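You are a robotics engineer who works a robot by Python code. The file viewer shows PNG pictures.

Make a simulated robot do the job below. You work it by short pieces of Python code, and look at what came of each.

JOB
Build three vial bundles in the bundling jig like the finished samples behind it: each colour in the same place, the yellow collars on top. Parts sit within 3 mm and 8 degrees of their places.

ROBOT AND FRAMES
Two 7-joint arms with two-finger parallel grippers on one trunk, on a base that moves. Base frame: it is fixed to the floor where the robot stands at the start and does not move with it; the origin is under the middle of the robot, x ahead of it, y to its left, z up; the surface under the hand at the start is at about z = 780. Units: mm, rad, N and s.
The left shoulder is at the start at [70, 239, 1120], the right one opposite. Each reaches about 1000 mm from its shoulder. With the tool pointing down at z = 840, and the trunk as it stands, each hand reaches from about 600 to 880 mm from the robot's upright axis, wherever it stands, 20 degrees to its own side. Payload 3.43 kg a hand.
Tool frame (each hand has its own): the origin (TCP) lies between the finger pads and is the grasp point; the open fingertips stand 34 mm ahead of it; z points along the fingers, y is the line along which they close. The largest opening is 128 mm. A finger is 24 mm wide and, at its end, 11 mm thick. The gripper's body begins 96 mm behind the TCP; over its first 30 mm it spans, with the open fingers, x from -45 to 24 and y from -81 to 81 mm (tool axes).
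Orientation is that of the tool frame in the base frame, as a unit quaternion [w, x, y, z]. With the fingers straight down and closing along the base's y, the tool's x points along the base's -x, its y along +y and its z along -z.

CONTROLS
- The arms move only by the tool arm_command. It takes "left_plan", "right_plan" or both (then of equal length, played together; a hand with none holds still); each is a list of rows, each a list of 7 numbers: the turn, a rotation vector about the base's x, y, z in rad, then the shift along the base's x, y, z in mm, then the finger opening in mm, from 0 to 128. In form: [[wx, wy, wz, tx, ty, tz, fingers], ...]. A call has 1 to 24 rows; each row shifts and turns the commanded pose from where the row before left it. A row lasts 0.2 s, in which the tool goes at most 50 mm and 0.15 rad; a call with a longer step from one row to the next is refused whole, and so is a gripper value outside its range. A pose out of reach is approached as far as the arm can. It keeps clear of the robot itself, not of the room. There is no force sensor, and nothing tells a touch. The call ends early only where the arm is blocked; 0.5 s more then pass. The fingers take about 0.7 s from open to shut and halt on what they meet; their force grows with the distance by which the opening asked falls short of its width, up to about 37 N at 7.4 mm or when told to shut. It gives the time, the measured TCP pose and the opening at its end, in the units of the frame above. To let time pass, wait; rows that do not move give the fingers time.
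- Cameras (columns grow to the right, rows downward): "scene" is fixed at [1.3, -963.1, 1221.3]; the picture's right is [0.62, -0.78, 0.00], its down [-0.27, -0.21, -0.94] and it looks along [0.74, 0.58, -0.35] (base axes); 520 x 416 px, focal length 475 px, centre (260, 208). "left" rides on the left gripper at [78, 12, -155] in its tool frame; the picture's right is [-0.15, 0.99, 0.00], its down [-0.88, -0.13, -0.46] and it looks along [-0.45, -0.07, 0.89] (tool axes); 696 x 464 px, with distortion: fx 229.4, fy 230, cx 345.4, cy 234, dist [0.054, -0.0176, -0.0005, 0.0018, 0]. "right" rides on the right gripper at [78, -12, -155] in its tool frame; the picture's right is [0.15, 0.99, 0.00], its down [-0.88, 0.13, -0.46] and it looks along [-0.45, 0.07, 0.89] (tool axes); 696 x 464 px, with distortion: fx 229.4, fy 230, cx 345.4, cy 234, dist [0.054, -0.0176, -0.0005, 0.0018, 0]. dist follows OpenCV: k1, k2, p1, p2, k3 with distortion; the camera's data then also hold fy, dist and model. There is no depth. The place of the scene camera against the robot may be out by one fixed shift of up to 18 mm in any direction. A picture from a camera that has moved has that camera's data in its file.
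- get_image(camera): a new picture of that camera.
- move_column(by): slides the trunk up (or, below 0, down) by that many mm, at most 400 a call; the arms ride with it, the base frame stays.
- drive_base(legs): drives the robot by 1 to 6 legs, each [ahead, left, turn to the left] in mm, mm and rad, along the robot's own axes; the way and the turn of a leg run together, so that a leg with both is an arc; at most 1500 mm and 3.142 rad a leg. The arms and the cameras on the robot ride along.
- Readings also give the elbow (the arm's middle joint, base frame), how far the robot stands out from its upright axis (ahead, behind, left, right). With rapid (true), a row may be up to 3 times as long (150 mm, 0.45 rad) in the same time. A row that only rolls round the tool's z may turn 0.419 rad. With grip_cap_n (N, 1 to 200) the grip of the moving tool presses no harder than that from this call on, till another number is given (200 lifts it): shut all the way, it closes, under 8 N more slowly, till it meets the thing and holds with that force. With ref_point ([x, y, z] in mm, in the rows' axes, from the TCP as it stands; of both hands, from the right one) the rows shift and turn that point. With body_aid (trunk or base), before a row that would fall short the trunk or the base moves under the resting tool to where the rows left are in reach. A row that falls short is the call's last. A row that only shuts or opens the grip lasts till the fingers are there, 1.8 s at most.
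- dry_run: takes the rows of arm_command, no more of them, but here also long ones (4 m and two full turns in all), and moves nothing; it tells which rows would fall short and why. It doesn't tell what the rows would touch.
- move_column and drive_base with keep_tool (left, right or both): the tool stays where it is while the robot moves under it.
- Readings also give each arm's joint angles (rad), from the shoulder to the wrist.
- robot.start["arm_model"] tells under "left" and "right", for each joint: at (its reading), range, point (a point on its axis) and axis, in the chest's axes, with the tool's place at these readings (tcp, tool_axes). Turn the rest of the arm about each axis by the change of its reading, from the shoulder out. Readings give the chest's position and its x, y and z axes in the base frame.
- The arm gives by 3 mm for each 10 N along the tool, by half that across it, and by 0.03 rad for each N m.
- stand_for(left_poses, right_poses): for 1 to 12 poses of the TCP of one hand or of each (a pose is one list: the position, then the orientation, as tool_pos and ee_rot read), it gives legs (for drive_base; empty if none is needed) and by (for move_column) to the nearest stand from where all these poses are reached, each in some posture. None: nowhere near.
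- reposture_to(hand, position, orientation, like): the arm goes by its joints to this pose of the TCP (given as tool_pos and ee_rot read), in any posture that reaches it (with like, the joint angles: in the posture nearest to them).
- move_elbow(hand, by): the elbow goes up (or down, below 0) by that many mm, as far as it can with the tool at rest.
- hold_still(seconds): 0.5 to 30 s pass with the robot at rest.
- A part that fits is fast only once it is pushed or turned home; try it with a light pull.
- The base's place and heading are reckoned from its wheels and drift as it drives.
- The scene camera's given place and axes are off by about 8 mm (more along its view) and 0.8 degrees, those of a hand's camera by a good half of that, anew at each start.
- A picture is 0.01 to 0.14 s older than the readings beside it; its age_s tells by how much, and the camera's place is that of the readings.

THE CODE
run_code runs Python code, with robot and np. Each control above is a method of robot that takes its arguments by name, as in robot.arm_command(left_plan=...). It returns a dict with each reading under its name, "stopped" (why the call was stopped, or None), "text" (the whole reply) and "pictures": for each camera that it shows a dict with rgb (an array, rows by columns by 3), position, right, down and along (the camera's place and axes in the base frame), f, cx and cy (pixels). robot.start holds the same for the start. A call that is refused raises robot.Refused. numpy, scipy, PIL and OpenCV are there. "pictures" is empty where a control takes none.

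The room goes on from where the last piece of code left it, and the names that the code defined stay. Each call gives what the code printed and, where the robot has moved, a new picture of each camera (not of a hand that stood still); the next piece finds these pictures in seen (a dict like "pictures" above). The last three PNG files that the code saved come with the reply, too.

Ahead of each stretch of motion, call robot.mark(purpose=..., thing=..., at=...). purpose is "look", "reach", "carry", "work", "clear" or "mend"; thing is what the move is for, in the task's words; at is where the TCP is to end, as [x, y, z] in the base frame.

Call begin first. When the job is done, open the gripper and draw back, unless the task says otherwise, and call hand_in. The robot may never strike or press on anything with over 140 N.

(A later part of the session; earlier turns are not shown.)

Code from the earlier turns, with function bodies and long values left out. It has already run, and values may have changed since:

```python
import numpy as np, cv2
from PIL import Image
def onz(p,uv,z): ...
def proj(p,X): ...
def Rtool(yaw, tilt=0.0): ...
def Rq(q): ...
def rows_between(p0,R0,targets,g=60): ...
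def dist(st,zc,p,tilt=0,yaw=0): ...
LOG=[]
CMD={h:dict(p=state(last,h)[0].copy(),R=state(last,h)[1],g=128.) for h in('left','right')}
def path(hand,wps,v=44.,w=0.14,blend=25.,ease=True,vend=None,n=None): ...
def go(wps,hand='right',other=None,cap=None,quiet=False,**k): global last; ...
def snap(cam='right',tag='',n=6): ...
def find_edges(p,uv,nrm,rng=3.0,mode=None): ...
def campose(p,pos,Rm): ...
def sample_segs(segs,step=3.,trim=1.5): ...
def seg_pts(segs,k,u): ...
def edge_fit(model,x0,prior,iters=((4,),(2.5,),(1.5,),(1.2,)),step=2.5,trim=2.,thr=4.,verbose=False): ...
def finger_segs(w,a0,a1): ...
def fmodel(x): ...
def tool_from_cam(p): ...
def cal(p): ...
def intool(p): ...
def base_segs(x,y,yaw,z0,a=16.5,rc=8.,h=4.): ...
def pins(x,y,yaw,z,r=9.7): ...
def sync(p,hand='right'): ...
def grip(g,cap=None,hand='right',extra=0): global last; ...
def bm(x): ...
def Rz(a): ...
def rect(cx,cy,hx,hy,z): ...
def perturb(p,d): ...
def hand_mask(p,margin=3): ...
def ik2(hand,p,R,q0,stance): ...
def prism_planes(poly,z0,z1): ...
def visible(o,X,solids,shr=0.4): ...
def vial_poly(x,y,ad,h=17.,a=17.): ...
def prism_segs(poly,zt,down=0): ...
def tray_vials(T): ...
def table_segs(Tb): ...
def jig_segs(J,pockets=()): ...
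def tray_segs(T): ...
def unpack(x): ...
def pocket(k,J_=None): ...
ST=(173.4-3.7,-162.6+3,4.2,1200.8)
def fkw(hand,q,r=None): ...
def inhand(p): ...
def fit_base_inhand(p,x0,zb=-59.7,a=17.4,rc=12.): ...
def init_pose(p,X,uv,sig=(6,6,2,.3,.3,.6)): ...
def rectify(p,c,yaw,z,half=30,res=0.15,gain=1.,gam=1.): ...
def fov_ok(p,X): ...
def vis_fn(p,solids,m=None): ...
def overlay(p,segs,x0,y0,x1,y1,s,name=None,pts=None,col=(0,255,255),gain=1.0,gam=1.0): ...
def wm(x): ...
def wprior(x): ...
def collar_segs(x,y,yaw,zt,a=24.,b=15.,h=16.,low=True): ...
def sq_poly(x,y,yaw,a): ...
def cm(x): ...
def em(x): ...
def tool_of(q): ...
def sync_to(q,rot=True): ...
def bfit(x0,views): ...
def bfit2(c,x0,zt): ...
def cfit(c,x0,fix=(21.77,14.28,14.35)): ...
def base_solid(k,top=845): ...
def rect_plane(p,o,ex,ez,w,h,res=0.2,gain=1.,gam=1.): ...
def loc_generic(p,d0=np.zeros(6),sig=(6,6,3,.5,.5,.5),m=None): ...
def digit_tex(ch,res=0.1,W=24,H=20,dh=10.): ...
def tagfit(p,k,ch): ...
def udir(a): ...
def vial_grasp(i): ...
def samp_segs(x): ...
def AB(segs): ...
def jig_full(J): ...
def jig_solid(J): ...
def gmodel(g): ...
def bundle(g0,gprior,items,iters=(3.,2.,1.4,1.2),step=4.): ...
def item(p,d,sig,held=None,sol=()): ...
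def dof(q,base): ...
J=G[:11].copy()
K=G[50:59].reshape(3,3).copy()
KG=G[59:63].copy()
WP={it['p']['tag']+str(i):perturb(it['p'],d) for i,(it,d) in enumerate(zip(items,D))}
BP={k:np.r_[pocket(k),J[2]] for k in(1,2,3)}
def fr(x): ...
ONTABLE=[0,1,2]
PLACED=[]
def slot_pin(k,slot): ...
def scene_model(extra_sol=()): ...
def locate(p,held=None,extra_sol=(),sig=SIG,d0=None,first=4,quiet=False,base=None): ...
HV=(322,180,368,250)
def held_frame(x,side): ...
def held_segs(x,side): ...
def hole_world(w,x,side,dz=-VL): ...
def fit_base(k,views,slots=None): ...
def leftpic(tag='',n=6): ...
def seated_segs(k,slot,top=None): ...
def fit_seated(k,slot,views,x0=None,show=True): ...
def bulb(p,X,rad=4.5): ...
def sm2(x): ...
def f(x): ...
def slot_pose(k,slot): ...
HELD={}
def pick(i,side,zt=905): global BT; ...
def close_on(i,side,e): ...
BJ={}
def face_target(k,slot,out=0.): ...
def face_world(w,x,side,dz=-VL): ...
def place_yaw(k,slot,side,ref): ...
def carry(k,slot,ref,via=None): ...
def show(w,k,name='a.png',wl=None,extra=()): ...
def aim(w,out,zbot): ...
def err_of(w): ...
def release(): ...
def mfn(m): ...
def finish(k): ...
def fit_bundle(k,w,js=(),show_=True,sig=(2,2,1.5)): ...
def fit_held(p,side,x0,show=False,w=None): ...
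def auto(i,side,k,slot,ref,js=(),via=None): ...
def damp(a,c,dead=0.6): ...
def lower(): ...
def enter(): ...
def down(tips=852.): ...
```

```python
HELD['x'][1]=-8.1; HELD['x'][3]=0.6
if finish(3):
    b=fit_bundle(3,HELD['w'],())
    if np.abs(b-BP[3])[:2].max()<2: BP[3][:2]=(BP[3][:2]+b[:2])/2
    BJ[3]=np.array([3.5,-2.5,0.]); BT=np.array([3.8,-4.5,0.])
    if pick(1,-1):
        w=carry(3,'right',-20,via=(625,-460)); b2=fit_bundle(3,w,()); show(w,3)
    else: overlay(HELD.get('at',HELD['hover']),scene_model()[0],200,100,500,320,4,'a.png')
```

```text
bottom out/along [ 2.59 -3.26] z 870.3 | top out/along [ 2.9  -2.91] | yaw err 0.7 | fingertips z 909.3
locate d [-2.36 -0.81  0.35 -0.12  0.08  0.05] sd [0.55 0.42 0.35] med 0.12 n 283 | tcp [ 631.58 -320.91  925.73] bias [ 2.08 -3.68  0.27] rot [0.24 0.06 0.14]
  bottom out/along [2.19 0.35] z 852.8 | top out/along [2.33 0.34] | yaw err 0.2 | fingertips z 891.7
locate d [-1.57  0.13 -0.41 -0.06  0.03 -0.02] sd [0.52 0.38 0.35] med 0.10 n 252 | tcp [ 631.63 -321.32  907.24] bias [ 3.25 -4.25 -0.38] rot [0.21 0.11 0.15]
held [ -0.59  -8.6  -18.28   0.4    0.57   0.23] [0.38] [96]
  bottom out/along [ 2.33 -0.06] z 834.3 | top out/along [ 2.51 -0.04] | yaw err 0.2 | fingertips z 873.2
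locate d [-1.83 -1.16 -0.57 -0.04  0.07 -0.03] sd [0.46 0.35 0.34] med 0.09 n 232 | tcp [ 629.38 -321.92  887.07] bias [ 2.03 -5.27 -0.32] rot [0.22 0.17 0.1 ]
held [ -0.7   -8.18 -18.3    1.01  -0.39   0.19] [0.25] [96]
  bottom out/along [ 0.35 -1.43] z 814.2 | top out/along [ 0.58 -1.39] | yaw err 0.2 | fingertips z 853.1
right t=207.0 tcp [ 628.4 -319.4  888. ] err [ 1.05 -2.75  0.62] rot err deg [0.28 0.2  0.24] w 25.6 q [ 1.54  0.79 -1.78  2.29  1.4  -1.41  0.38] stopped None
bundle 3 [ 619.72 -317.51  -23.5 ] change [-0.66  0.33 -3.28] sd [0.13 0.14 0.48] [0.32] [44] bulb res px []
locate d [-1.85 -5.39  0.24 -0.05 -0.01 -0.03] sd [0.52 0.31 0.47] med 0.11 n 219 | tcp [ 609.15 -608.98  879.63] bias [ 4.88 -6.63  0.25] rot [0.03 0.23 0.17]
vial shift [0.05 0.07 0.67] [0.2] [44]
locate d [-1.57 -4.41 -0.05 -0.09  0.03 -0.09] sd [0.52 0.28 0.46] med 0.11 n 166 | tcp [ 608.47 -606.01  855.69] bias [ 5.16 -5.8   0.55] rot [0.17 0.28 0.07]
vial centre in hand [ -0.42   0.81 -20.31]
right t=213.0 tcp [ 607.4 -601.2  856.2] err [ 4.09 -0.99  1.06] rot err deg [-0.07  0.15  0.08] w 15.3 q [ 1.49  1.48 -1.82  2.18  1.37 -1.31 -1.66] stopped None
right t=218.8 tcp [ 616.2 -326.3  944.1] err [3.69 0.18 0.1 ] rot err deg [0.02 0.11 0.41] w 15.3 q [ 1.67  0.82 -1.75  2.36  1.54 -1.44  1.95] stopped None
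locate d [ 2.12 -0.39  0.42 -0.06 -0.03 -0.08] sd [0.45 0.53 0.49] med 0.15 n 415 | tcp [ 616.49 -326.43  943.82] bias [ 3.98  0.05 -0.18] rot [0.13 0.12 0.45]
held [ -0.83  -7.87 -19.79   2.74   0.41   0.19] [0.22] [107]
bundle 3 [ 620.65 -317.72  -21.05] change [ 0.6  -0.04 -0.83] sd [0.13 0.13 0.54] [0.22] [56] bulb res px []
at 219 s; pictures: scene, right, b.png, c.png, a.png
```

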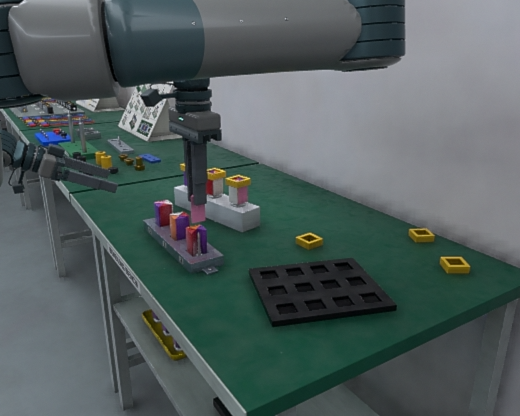

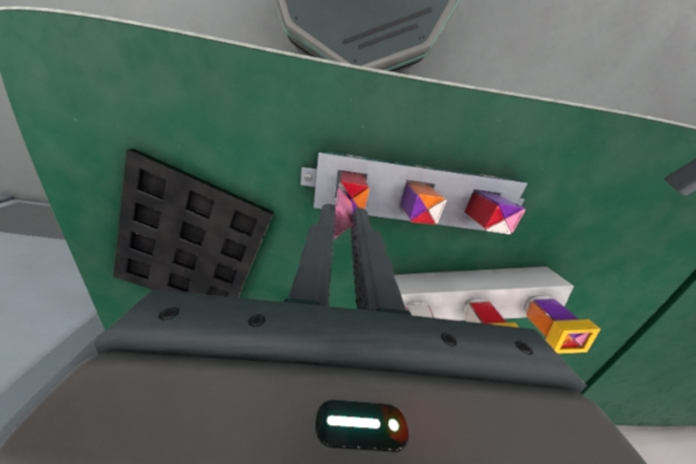

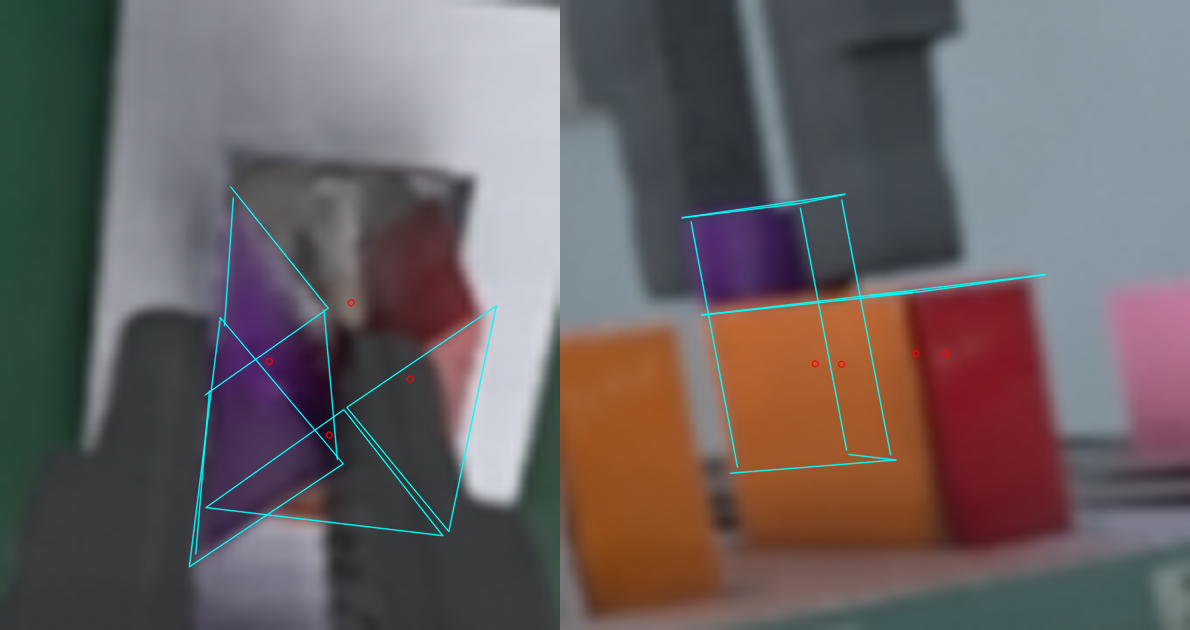

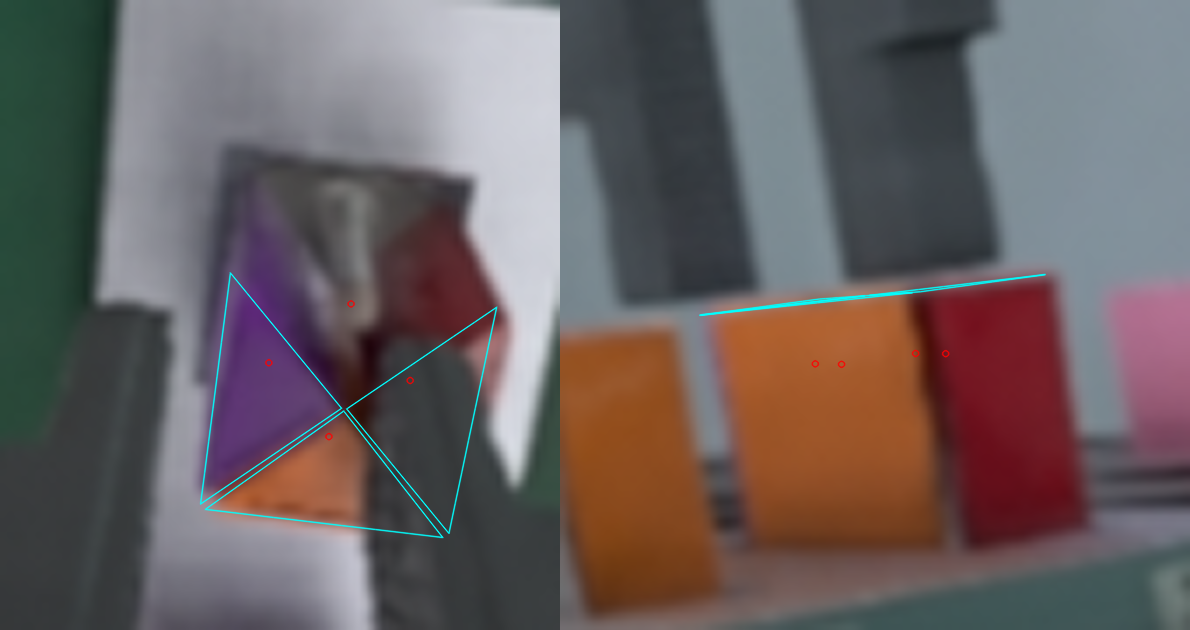

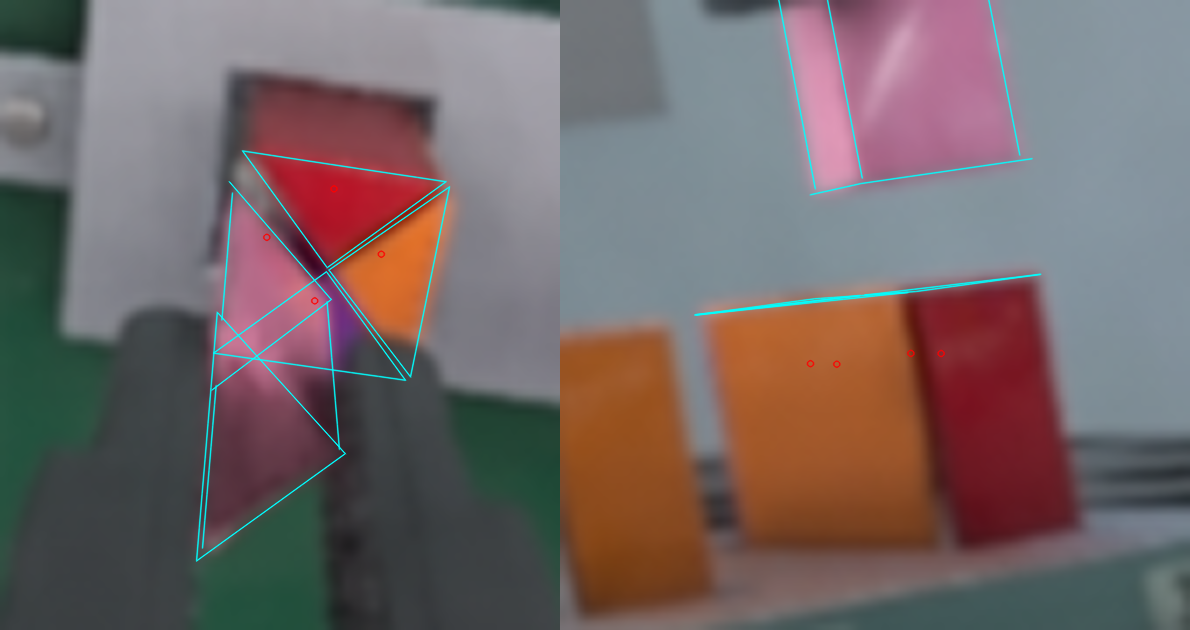

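```python
BP[3]=np.array([620.6,-317.7,-20.6]); HELD['x'][3]=0.8
if finish(3):
    c=CMD['right']; 
    for nm,i,yw,tl in (('c1',0,-15,0),('c3',2,-52,0),('c3',2,38,0),('c2',1,-46,0),('c2',1,-46,12),('c2',1,-46,20)):
        rows=rows_between(c['p'],c['R'],[(c['p']+[0,0,30],c['R']),(np.r_[K[i,:2]-[3,-2],900],Rtool(yw,tl)),(np.r_[K[i,:2]-[3,-2],815],Rtool(yw,tl))])
        print(nm,yw,tl,int(dist(ST,ST[3],np.r_[K[i,:2],815],tl,yw)),robot.dry_run(right_plan=rows)['text'][:260])
```

```text
bottom out/along [-0.05 -2.05] z 869.5 | top out/along [ 0.2 -1.5] | yaw err 1.6 | fingertips z 909.8
locate d [ 1.55 -1.61  1.09  0.01 -0.01 -0.04] sd [0.4  0.47 0.45] med 0.16 n 436 | tcp [ 616.84 -330.15  927.99] bias [ 3.5  -1.14  1.21] rot [0.1  0.21 0.28]
  bottom out/along [ 3.36 -0.7 ] z 853.7 | top out/along [ 3.56 -0.09] | yaw err 0.2 | fingertips z 894.0
locate d [ 1.31  0.03 -0.06 -0.05  0.03 -0.03] sd [0.35 0.43 0.43] med 0.17 n 397 | tcp [ 616.75 -327.89  907.67] bias [ 2.2  -0.65 -0.4 ] rot [0.08 0.19 0.26]
held [ -0.78  -7.76 -20.05  -0.08  -0.25   0.57] [0.24] [64]
  bottom out/along [ 1.29 -1.55] z 833.4 | top out/along [ 1.48 -0.97] | yaw err 0.1 | fingertips z 873.7
locate d [ 0.93  0.78  0.05  0.02  0.07 -0.05] sd [0.3  0.43 0.42] med 0.17 n 371 | tcp [ 618.45 -326.9   887.77] bias [2.92 0.14 0.36] rot [0.1  0.19 0.25]
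held [ -0.48  -8.24 -19.68   2.33  -0.03  -0.22] [0.12] [42]
  bottom out/along [-0.26 -0.31] z 813.5 | top out/along [-0.06  0.28] | yaw err 0.1 | fingertips z 853.8
right t=222.6 tcp [ 618.  -325.9  887.6] err [2.46 1.14 0.2 ] rot err deg [0.13 0.09 0.32] w 25.6 q [ 1.55  0.81 -1.8   2.33  1.39 -1.4   1.98] stopped None
c1 -15 0 600 every row is in reach
c3 -52 0 761 every row is in reach
c3 38 0 761 every row is in reach
c2 -46 0 816 right hand would fall short: row 2, 3 (row 2: the arm is stretched; short by 32.0 mm and 0.035 rad; no clear posture reaches the last pose from here; it does with the base 100.0 mm ahead and 0.0 to the left and the trunk moved by -150.0; it does with the tool 
c2 -46 12 775 every row is in reach
c2 -46 20 750 every row is in reach
at 223 s; pictures: scene, right, b.png, c.png
```

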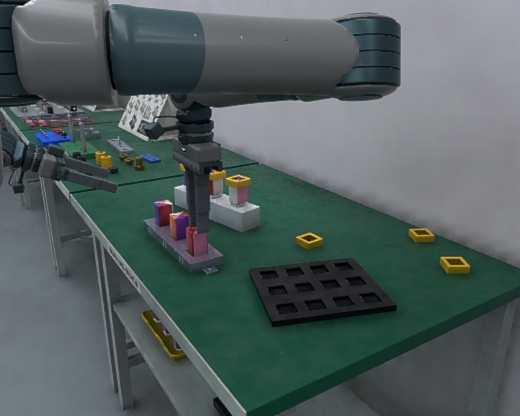

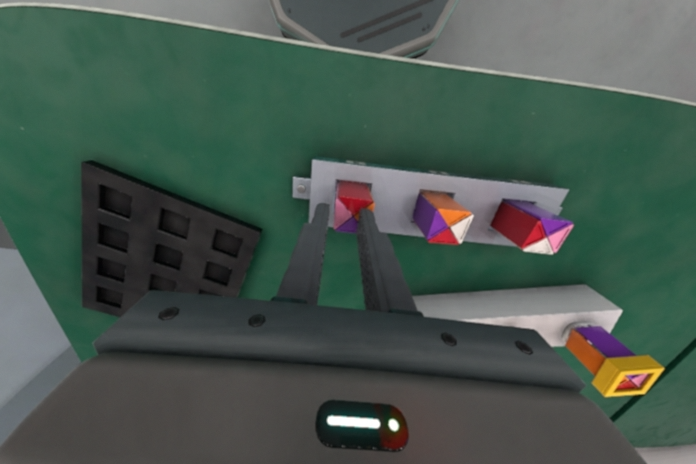

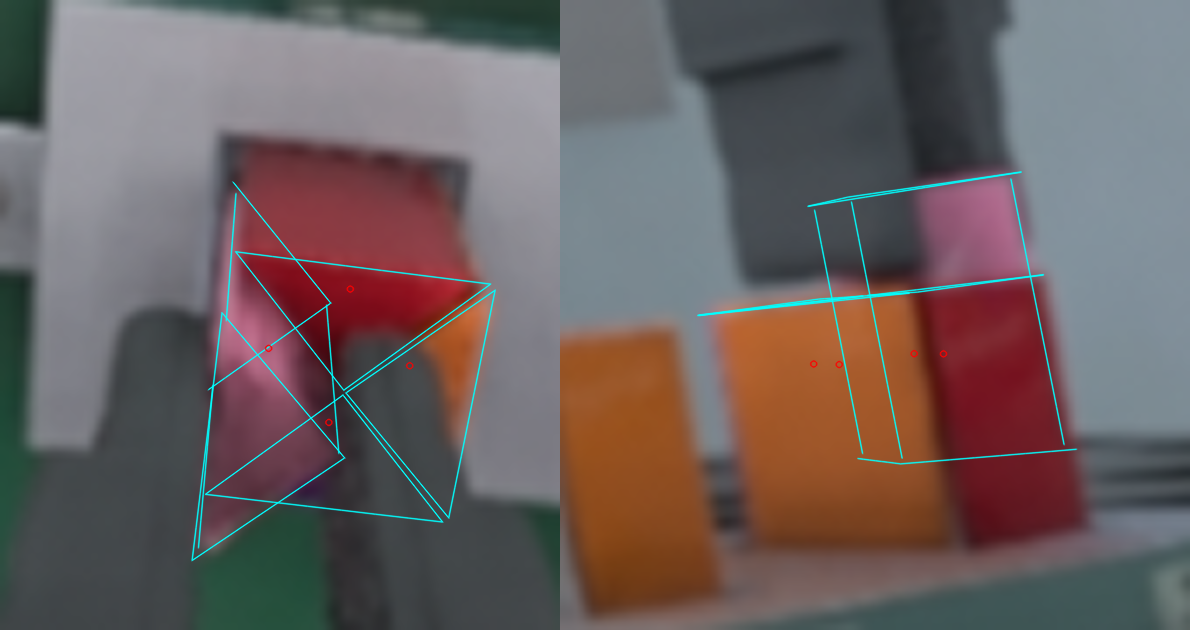

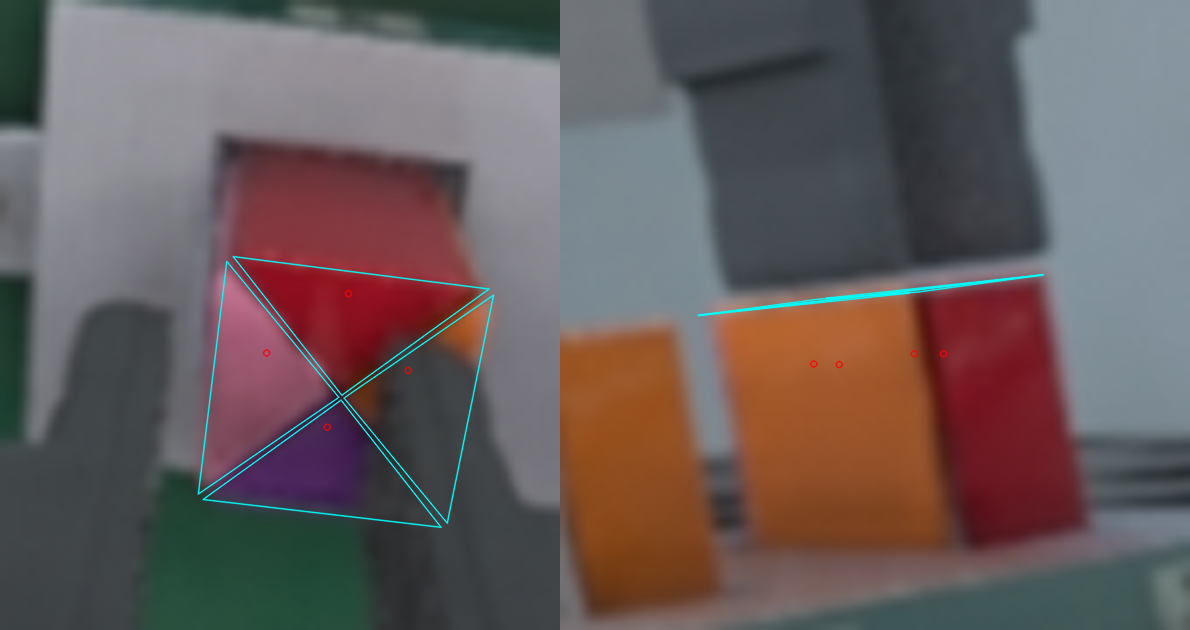

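```python
wlast=HELD['w']
def wloc(tag,idx=-1):
    ps=[p for p in LOG if p['tag']==tag and p['cam']=='right']; return ps[idx]
# collar interior from oblique views
views=[(WP['over p36'],0),(WP['rim p37'],0),(WP['in p210'],0),(WP['over b215'],0),(WP['over b215'],1),(WP['at b216'],1),(WP['over b314'],2),(WP['high over p35'],1)]
ims=[]
for p,i in views:
    im=rectify(p,K[i,:2],K[i,2],KG[0]-KG[3],half=35,res=0.2,gain=1.6,gam=0.7).copy()
    for a,col in ((21.36,(0,255,255)),(18,(255,0,0))):
        r0,r1=int((35-a)/.2),int((35+a)/.2); 
        for pt in ((r0,r0),(r0,r1),(r1,r0),(r1,r1),(175,r0),(175,r1),(r0,175),(r1,175)): cv2.drawMarker(im,pt,col,cv2.MARKER_CROSS,10)
    ims.append(im)
Image.fromarray(np.vstack([np.hstack(ims[:4]),np.hstack(ims[4:])])).save('a.png')
wh=locate(wloc('high 3 right'),HV,quiet=True); w2=locate(wloc('released',-5),HV,quiet=True); w2h=locate(wloc('high 2 right'),HV,quiet=True)
ims=[]
for p,k in ((wlast,1),(w2,1),(w2h,1),(wlast,2),(wh,2),(wlast,3)):
    im=rectify(p,BP[k][:2],J[2],848.7,half=28,res=0.14).copy()
    for a,col in ((16.7,(0,255,255)),):
        r0,r1=int((28-a)/.14),int((28+a)/.14); cv2.rectangle(im,(r0,r0),(r1,r1),col,1)
    ims.append(im)
Image.fromarray(np.vstack([np.hstack(ims[:3]),np.hstack(ims[3:])])).save('b.png')
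```

```text
at 223 s; pictures: a.png, b.png
```

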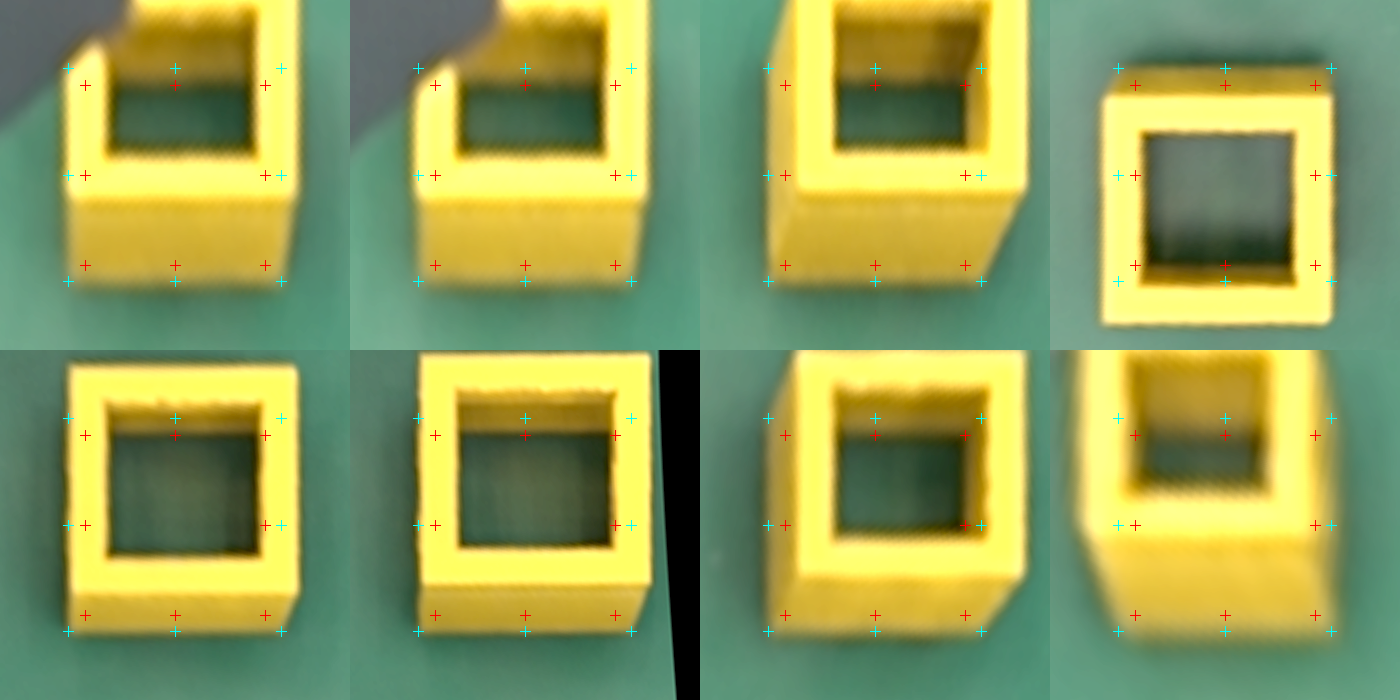

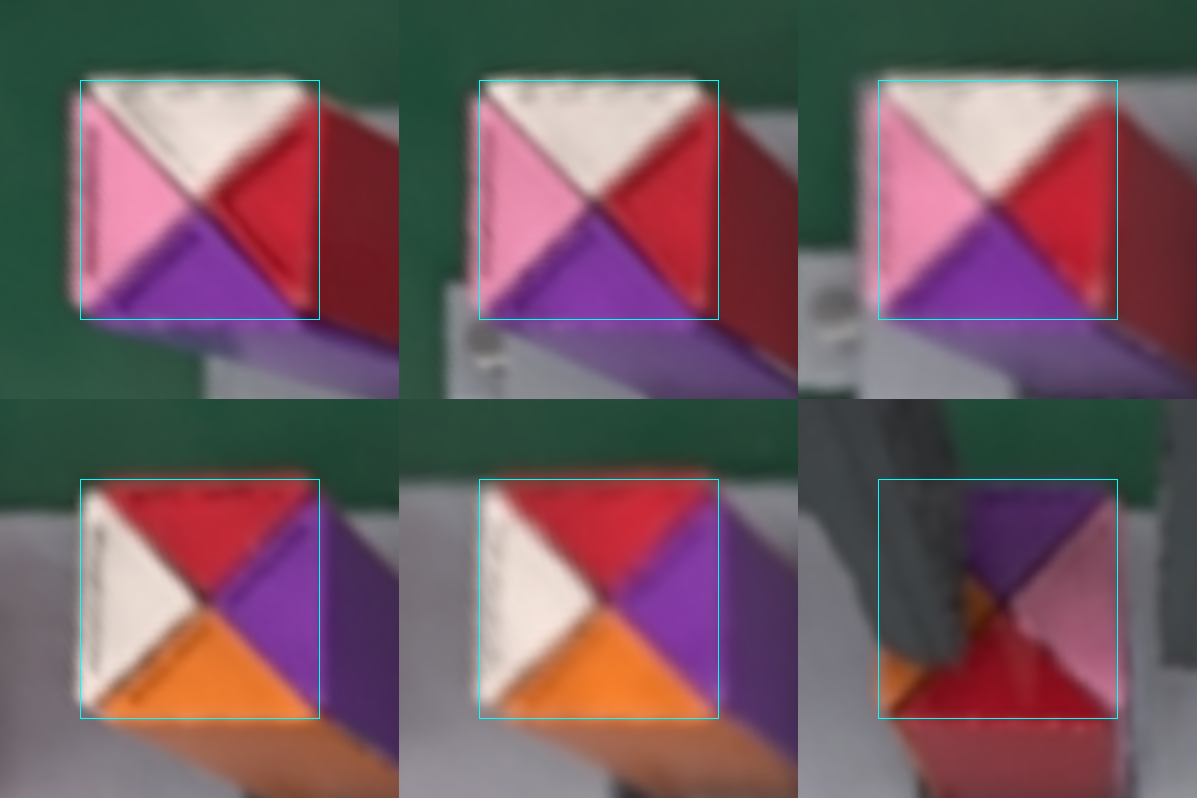

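```python
UV=lambda X:(Rz(19.88)@np.array(X)).round(1)
print('collar2',UV([*K[1,:2],0]),'collar3',UV([*K[2,:2],0]))
print('back edge',[UV(onz(WP['over b314'],u,777.5)) for u in ((110,286),(330,291),(660,303))])
print('back edge',[UV(onz(WP['over b215'],u,777.5)) for u in ((66,0),(150,125),(250,268))])
overlay(WP['after drive0'],[],180,130,330,310,6,'a.png',gam=0.8)
def outline_segs(x,z):
    c=x[:2]; sg=[]
    for j in range(4):
        o=x[2]+90*j; r=x[3+j%2]; a=c+r*udir(o); v=udir(o+90); sg.append((np.r_[a+12*v,z],np.r_[a-12*v,z]))
    return sg
def cross_segs(x,z):
    return [(np.r_[x[:2]+3*udir(x[2]+45+90*j),z],np.r_[x[:2]+18*udir(x[2]+45+90*j),z]) for j in range(4)]
def fit_outline(k,views,x0=None):
    x0=np.r_[BP[k],17.1,17.1,848.7] if x0 is None else x0
    f=lambda x:[(p,outline_segs(x,x[5])+cross_segs(x,x[5]),mfn(hand_mask(p,1))) for p in views]
    x,inf=edge_fit(f,x0,lambda x:(x-x0)/[2,2,3,.8,.8,.7],iters=((2.5,),(1.6,),(1.2,)),step=1.5,trim=1,thr=4)
    print('outline',k,x,'sd',inf['sd'],inf['rms'],inf['n']); return x
w2b=locate(wloc('released',-8),HV,quiet=True); w3L=locate(wloc('released',-4),HV,quiet=True)
OUT={1:fit_outline(1,[wlast,w2,w2h,w2b]),2:fit_outline(2,[wlast,wh,w3L])}
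```

```text
collar2 [1173.2 -254.7    0. ] collar3 [1109.8 -390.3    0. ]
back edge [array([1221.8, -491.1,  777.5]), array([1221.9, -184.2,  777.5]), array([1221.9,  302.2,  777.5])]
back edge [array([1231.6, -320.9,  777.5]), array([1233.7, -221.7,  777.5]), array([1237.9,  -37.8,  777.5])]
outline 1 [ 681.75 -147.39  -21.88   17.49   17.07  848.19] sd [0.11 0.09 0.2  0.05 0.05 0.17] [0.26, 0.22, 0.25, 0.23] [96, 93, 95, 95]
outline 2 [ 651.42 -234.12  -20.29   17.22   17.16  848.52] sd [0.24 0.15 0.18 0.06 0.06 0.44] [0.13, 0.14, 0.17] [96, 96, 96]
at 223 s; pictures: a.png
```

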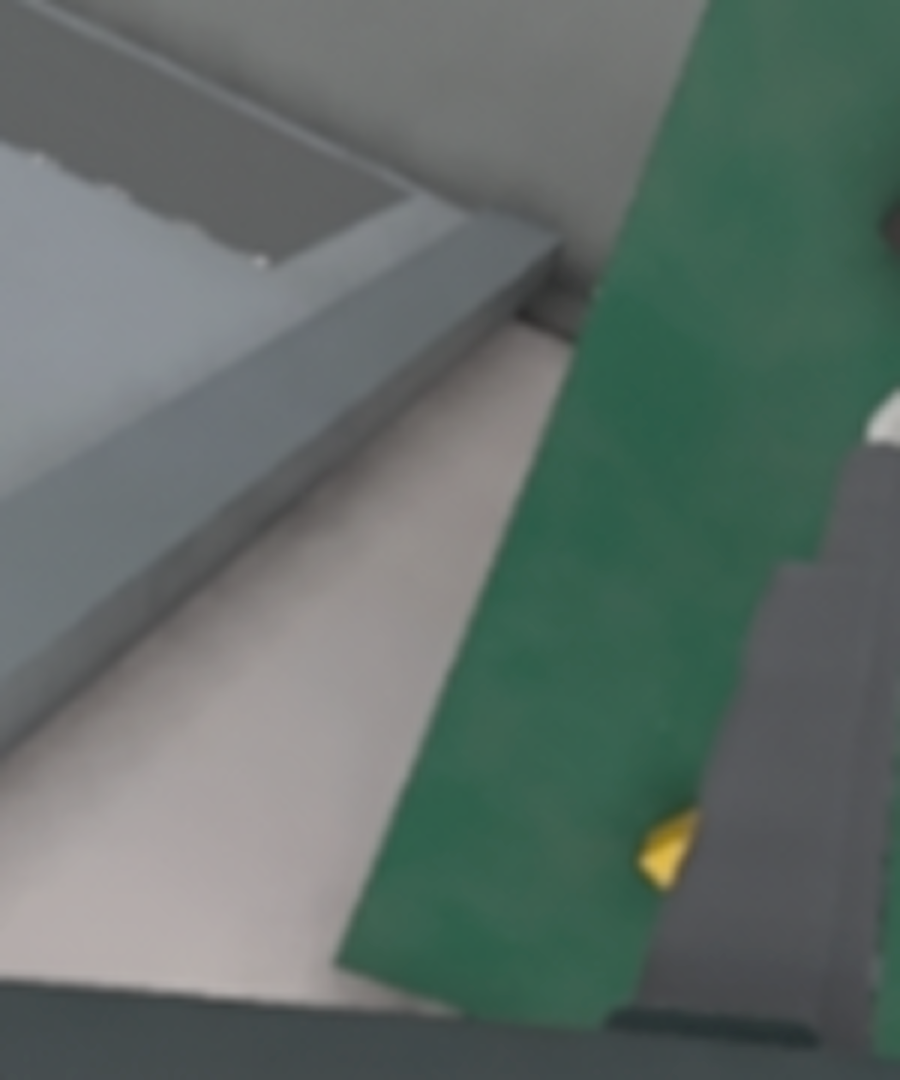

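```python
import inspect
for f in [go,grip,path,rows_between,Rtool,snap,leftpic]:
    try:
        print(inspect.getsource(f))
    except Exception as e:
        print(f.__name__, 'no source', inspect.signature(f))
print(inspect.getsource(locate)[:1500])
print(HELD, PLACED)
s=snap('scene','s_c0',3); r=snap('right','r_c0',3); l=snap('left','l_c0',3)
Image.fromarray(cv2.resize(s['rgb'],None,fx=2,fy=2,interpolation=cv2.INTER_CUBIC)).save('a.png')
Image.fromarray(r['rgb']).save('b.png'); Image.fromarray(l['rgb'][::-1,::-1]).save('c.png')
```

```text
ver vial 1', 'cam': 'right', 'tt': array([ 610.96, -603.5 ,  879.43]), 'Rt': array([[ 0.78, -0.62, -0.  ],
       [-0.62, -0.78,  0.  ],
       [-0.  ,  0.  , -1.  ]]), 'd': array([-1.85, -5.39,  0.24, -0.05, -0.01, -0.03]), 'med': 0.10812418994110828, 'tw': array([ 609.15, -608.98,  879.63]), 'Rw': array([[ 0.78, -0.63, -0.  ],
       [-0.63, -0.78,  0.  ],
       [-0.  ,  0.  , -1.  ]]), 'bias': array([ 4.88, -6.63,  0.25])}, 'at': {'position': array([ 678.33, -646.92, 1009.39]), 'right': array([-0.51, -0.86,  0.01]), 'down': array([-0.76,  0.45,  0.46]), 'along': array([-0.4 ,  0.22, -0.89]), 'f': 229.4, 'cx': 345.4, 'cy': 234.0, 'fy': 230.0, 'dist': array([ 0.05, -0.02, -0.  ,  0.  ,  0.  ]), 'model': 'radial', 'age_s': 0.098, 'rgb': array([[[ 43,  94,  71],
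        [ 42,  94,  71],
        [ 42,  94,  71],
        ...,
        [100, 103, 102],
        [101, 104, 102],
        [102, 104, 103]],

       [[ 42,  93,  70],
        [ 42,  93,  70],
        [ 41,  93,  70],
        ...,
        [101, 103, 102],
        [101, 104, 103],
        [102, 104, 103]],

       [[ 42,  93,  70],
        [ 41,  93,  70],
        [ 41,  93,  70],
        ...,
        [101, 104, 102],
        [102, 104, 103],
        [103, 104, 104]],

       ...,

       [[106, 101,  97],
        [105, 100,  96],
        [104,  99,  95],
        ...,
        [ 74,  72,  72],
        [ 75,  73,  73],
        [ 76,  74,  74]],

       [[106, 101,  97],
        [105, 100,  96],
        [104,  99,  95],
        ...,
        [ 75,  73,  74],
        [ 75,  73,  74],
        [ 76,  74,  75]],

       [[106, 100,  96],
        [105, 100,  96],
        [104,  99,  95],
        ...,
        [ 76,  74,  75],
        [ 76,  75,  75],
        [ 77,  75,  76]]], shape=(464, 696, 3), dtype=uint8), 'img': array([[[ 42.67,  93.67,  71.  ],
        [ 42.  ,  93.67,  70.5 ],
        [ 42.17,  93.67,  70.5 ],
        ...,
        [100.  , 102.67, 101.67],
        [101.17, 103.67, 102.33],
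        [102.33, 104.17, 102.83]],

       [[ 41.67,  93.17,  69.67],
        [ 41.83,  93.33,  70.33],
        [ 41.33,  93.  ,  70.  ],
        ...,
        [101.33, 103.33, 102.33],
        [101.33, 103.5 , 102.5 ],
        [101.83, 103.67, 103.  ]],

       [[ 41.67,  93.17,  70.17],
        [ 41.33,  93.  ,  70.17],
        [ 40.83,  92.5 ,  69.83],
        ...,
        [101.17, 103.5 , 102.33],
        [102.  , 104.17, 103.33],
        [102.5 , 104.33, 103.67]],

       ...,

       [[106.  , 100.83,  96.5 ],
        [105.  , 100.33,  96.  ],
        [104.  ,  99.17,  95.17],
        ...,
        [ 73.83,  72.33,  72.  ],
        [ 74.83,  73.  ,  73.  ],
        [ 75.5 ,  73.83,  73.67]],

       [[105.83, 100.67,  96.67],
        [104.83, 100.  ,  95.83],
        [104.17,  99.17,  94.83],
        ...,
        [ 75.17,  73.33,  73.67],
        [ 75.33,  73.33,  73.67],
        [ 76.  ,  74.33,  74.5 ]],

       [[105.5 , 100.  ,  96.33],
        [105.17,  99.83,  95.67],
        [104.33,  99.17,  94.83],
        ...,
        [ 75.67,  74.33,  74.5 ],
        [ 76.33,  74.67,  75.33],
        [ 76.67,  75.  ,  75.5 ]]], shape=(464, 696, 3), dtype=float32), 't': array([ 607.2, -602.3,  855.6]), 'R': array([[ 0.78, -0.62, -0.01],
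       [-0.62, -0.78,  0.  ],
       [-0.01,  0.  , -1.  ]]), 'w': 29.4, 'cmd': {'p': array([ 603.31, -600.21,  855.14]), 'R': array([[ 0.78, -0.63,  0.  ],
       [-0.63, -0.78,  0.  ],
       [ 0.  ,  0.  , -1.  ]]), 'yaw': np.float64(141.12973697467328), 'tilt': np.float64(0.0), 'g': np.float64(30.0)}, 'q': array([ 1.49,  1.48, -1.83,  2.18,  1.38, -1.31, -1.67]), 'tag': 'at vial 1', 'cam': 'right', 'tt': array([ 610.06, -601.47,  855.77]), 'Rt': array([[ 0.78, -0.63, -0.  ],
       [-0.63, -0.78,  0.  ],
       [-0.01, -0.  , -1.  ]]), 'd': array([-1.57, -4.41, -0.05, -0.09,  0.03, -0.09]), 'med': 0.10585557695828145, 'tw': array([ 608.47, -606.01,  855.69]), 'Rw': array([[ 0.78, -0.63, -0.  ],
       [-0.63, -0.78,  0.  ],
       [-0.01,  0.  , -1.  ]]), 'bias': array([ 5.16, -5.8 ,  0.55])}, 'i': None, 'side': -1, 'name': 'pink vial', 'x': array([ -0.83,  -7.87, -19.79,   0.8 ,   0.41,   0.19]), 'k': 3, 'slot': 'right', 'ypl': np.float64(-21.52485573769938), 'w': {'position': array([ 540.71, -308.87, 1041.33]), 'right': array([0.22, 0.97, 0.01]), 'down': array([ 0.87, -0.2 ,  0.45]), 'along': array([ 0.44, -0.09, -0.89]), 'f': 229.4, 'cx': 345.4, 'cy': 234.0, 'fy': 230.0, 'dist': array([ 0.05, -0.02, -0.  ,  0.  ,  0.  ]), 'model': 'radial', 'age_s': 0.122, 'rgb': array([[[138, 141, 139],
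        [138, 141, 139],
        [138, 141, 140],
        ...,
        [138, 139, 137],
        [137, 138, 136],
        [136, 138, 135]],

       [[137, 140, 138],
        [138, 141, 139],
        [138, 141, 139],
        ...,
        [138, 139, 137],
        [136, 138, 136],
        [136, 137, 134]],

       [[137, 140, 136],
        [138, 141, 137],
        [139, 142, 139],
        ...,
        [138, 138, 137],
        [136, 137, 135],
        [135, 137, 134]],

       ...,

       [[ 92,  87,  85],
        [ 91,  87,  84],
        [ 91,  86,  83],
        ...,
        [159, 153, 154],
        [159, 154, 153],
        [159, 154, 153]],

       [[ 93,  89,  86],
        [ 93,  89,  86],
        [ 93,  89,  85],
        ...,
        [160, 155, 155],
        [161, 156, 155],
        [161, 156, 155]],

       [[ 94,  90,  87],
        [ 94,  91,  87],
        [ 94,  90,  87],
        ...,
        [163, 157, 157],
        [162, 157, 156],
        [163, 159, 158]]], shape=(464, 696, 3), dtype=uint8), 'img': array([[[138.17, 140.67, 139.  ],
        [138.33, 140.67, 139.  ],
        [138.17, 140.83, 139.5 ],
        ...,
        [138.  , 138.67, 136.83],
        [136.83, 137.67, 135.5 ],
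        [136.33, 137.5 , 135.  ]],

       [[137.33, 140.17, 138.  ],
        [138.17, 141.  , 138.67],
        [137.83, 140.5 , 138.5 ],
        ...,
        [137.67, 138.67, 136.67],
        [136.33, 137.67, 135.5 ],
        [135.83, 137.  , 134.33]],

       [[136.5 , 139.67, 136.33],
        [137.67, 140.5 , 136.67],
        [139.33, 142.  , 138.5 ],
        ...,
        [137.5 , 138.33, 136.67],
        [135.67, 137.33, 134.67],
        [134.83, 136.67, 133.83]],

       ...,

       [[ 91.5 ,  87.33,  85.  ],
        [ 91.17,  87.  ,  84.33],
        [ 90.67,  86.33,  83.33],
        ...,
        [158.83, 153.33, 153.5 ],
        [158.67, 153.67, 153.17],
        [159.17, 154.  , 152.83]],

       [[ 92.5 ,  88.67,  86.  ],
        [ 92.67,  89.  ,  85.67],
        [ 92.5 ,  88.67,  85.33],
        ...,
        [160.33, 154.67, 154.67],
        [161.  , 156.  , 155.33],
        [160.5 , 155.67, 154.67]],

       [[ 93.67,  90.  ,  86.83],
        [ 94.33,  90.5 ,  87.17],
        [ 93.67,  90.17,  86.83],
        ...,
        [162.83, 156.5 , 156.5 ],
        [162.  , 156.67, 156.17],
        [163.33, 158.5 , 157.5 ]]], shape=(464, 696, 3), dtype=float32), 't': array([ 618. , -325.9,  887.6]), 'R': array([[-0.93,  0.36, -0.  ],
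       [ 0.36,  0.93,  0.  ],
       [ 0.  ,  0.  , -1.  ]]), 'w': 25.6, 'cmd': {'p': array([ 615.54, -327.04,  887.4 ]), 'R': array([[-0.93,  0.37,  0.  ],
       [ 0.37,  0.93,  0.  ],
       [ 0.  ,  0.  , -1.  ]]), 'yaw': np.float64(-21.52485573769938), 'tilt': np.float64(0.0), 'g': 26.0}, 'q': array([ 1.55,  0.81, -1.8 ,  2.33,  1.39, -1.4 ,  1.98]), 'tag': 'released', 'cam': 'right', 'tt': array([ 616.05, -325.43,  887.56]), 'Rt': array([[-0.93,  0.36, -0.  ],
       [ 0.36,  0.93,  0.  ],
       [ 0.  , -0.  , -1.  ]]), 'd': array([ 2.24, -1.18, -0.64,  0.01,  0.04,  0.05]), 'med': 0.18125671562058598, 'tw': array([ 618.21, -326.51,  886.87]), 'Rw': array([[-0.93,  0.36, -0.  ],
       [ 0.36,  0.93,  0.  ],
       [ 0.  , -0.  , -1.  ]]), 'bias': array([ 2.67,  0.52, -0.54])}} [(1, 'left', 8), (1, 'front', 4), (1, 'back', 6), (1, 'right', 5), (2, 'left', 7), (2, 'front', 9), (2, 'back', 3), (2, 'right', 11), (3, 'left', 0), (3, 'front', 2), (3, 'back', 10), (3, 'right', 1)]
at 223 s; pictures: a.png, b.png, c.png
```

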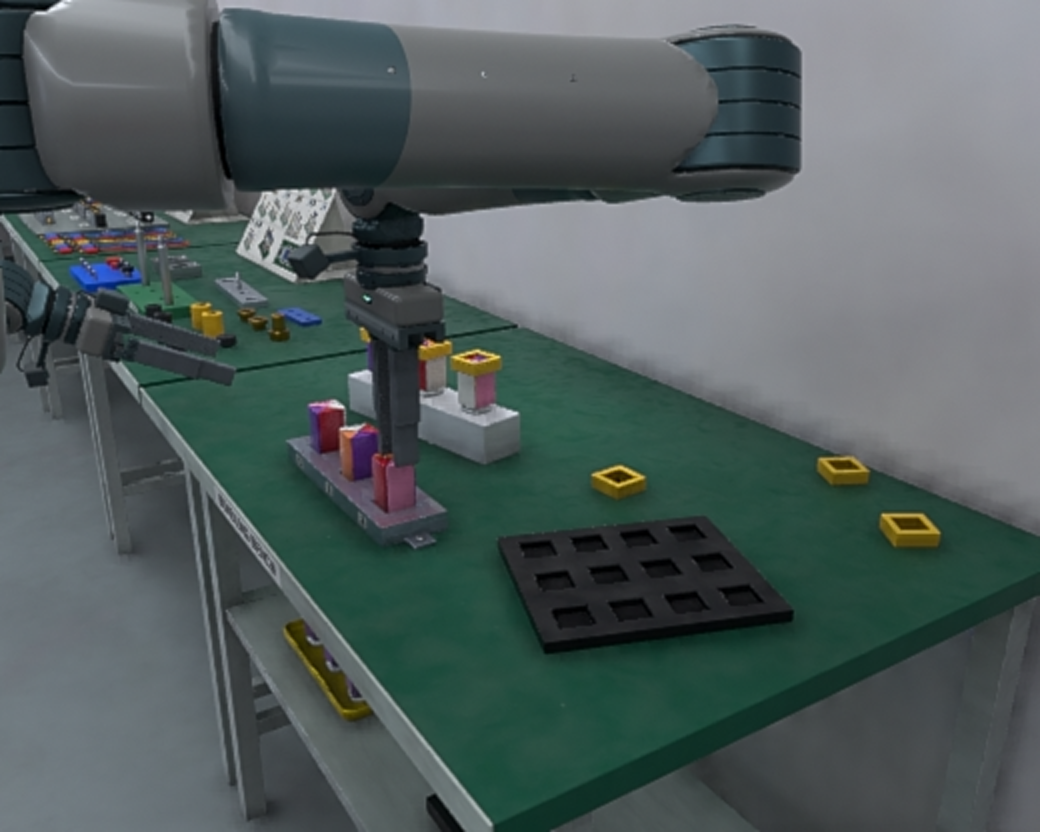

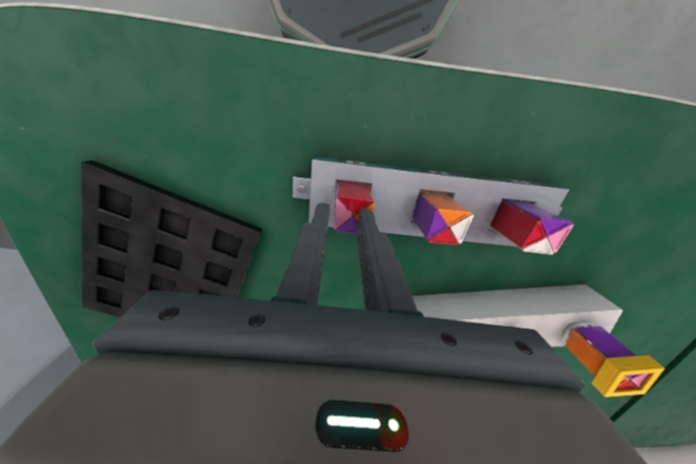

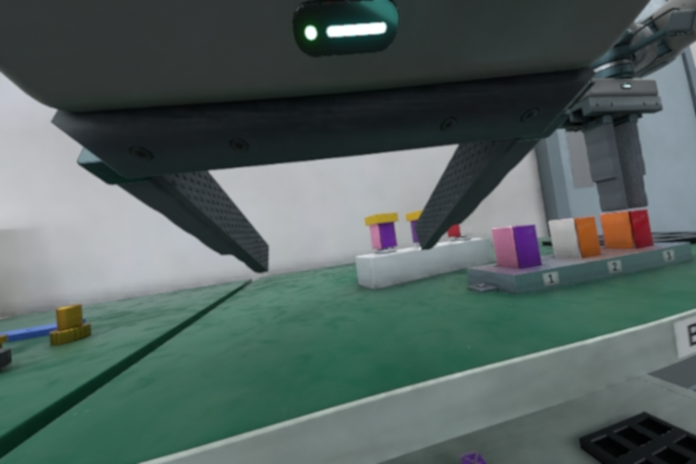

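```python
HELD={'i':None}
c=CMD['right']['p'].copy()
b0=np.array([3.,-2.,-.5])
tgt=np.r_[K[0][:2],836]-b0
robot.mark(purpose='reach',thing='yellow collar',at=[float(K[0][0]),float(K[0][1]),814.])
go([(c+[0,0,30],None,0,26),(np.r_[tgt[:2],885],K[0][2],0,62),(tgt,K[0][2],0,62)])
p=snap('right','over collar 0'); w=locate(p); W0=w
x,inf=cfit(w,np.r_[K[0],KG[0]],fix=tuple(KG[1:])); print(x,inf['rms'],inf['n'],inf['sd'])
u=proj(w,np.r_[K[0][:2],790]).astype(int)
overlay(w,collar_segs(*x,*KG[1:]),u[0]-70,u[1]-60,u[0]+70,u[1]+60,6,'a.png');
```

```text
right t=225.1 tcp [ 831.1 -453.6  836.1] err [ 2.98 -1.52 -0.4 ] rot err deg [0.13 0.1  0.  ] w 61.8 q [ 1.5   0.84 -1.8   1.58  1.51 -1.29  1.09] stopped None
locate d [ 1.61 -1.63  0.87 -0.07 -0.02  0.16] sd [0.32 0.18 0.19] med 0.15 n 289 | tcp [ 832.3  -454.88  835.75] bias [ 4.18 -2.8  -0.75] rot [0.13 0.08 0.07]
[ 831.17 -454.14  -15.12  792.07] [0.1] [171] [0.12 0.05 0.16 0.33]
at 225 s; pictures: scene, right, a.png
```

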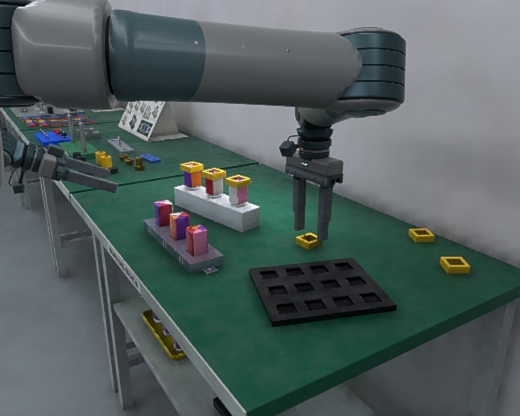

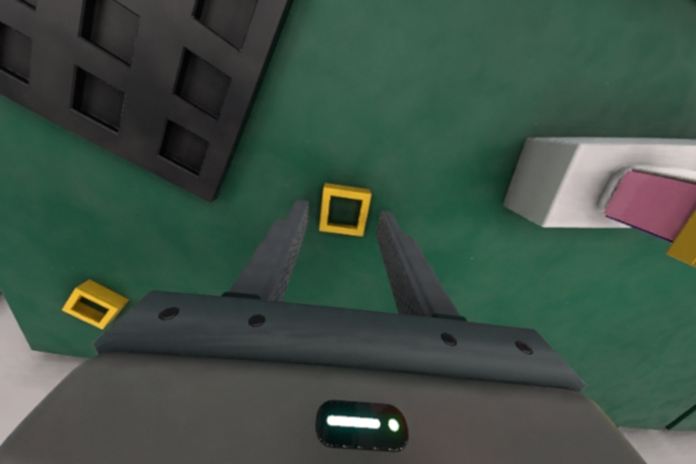

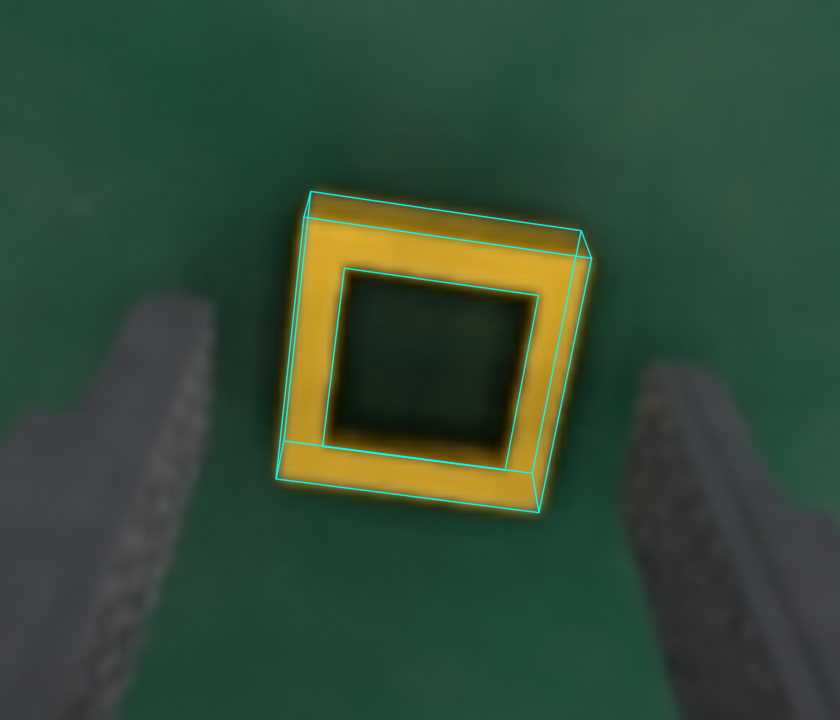

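```python
K[0]=x[:3]
tgt=np.r_[K[0][:2],814.6]-w['bias']
go([(tgt,K[0][2],0,54)])
p=snap('right','at collar 0'); w=locate(p,d0=W0['d']); W1=w
print('off',w['tw'][:2]-K[0][:2],'tip z',w['tw'][2]-34)
if abs(w['tw'][2]-814.6)<1.5 and np.linalg.norm(w['tw'][:2]-K[0][:2])<2.5:
    grip(0,cap=18)
    ONTABLE.remove(0)
    p=snap('right','grip collar 0'); w=locate(p,d0=W1['d'],held=(310,170,385,250)); W2=w
    h=inhand(p)
    def hfit(h,x0):
        m=hand_mask(h,1)
        def f(x):
            sol=[prism_planes(sq_poly(*x[:3],KG[1]),x[3]-KG[3],x[3]-.6)]
            v=vis_fn(h,sol); mm=mfn(m)
            return [(h,collar_segs(*x[:4],*KG[1:]),lambda uv,X: v(uv,X)&mm(uv,X))]
        return edge_fit(f,x0,lambda x:[0],iters=((3,),(2.,),(1.5,),(1.2,)),step=1.5,trim=2,thr=5)
    xh,inf=hfit(h,[0,0,0,792.1-w['tw'][2]]); print(xh,inf['rms'],inf['n'],inf['sd'])
    overlay(h,collar_segs(*xh,*KG[1:]),295,160,400,260,8,'a.png')
```

```text
right t=225.8 tcp [ 829.8 -452.8  815.5] err [ 2.81 -1.46  0.15] rot err deg [0.13 0.1  0.17] w 54.1 q [ 1.46  0.83 -1.8   1.57  1.5  -1.26  1.09] stopped None
locate d [ 2.04 -0.54 -0.32  0.05  0.02  0.05] sd [0.3  0.17 0.21] med 0.15 n 266 | tcp [ 831.31 -454.5   814.23] bias [ 4.32 -3.16 -1.12] rot [0.14 0.09 0.25]
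off [ 0.14 -0.36] tip z 780.234332497566
right t=227.0 tcp [ 829.6 -451.6  815.5] err [ 2.61 -0.26  0.15] rot err deg [0.02 0.11 0.06] w 41.5 q [ 1.46  0.83 -1.8   1.57  1.5  -1.26  1.09] stopped None
locate d [ 1.65 -2.14 -0.22  0.19 -0.04  0.14] sd [0.33 0.48 0.26] med 0.19 n 173 | tcp [ 831.25 -454.45  814.16] bias [ 4.26 -3.11 -1.2 ] rot [0.13 0.08 0.29]
[ -0.16  -0.14   0.19 -21.69] [0.15] [162] [0.12 0.07 0.18 0.3 ]
at 227 s; pictures: scene, right, a.png
```

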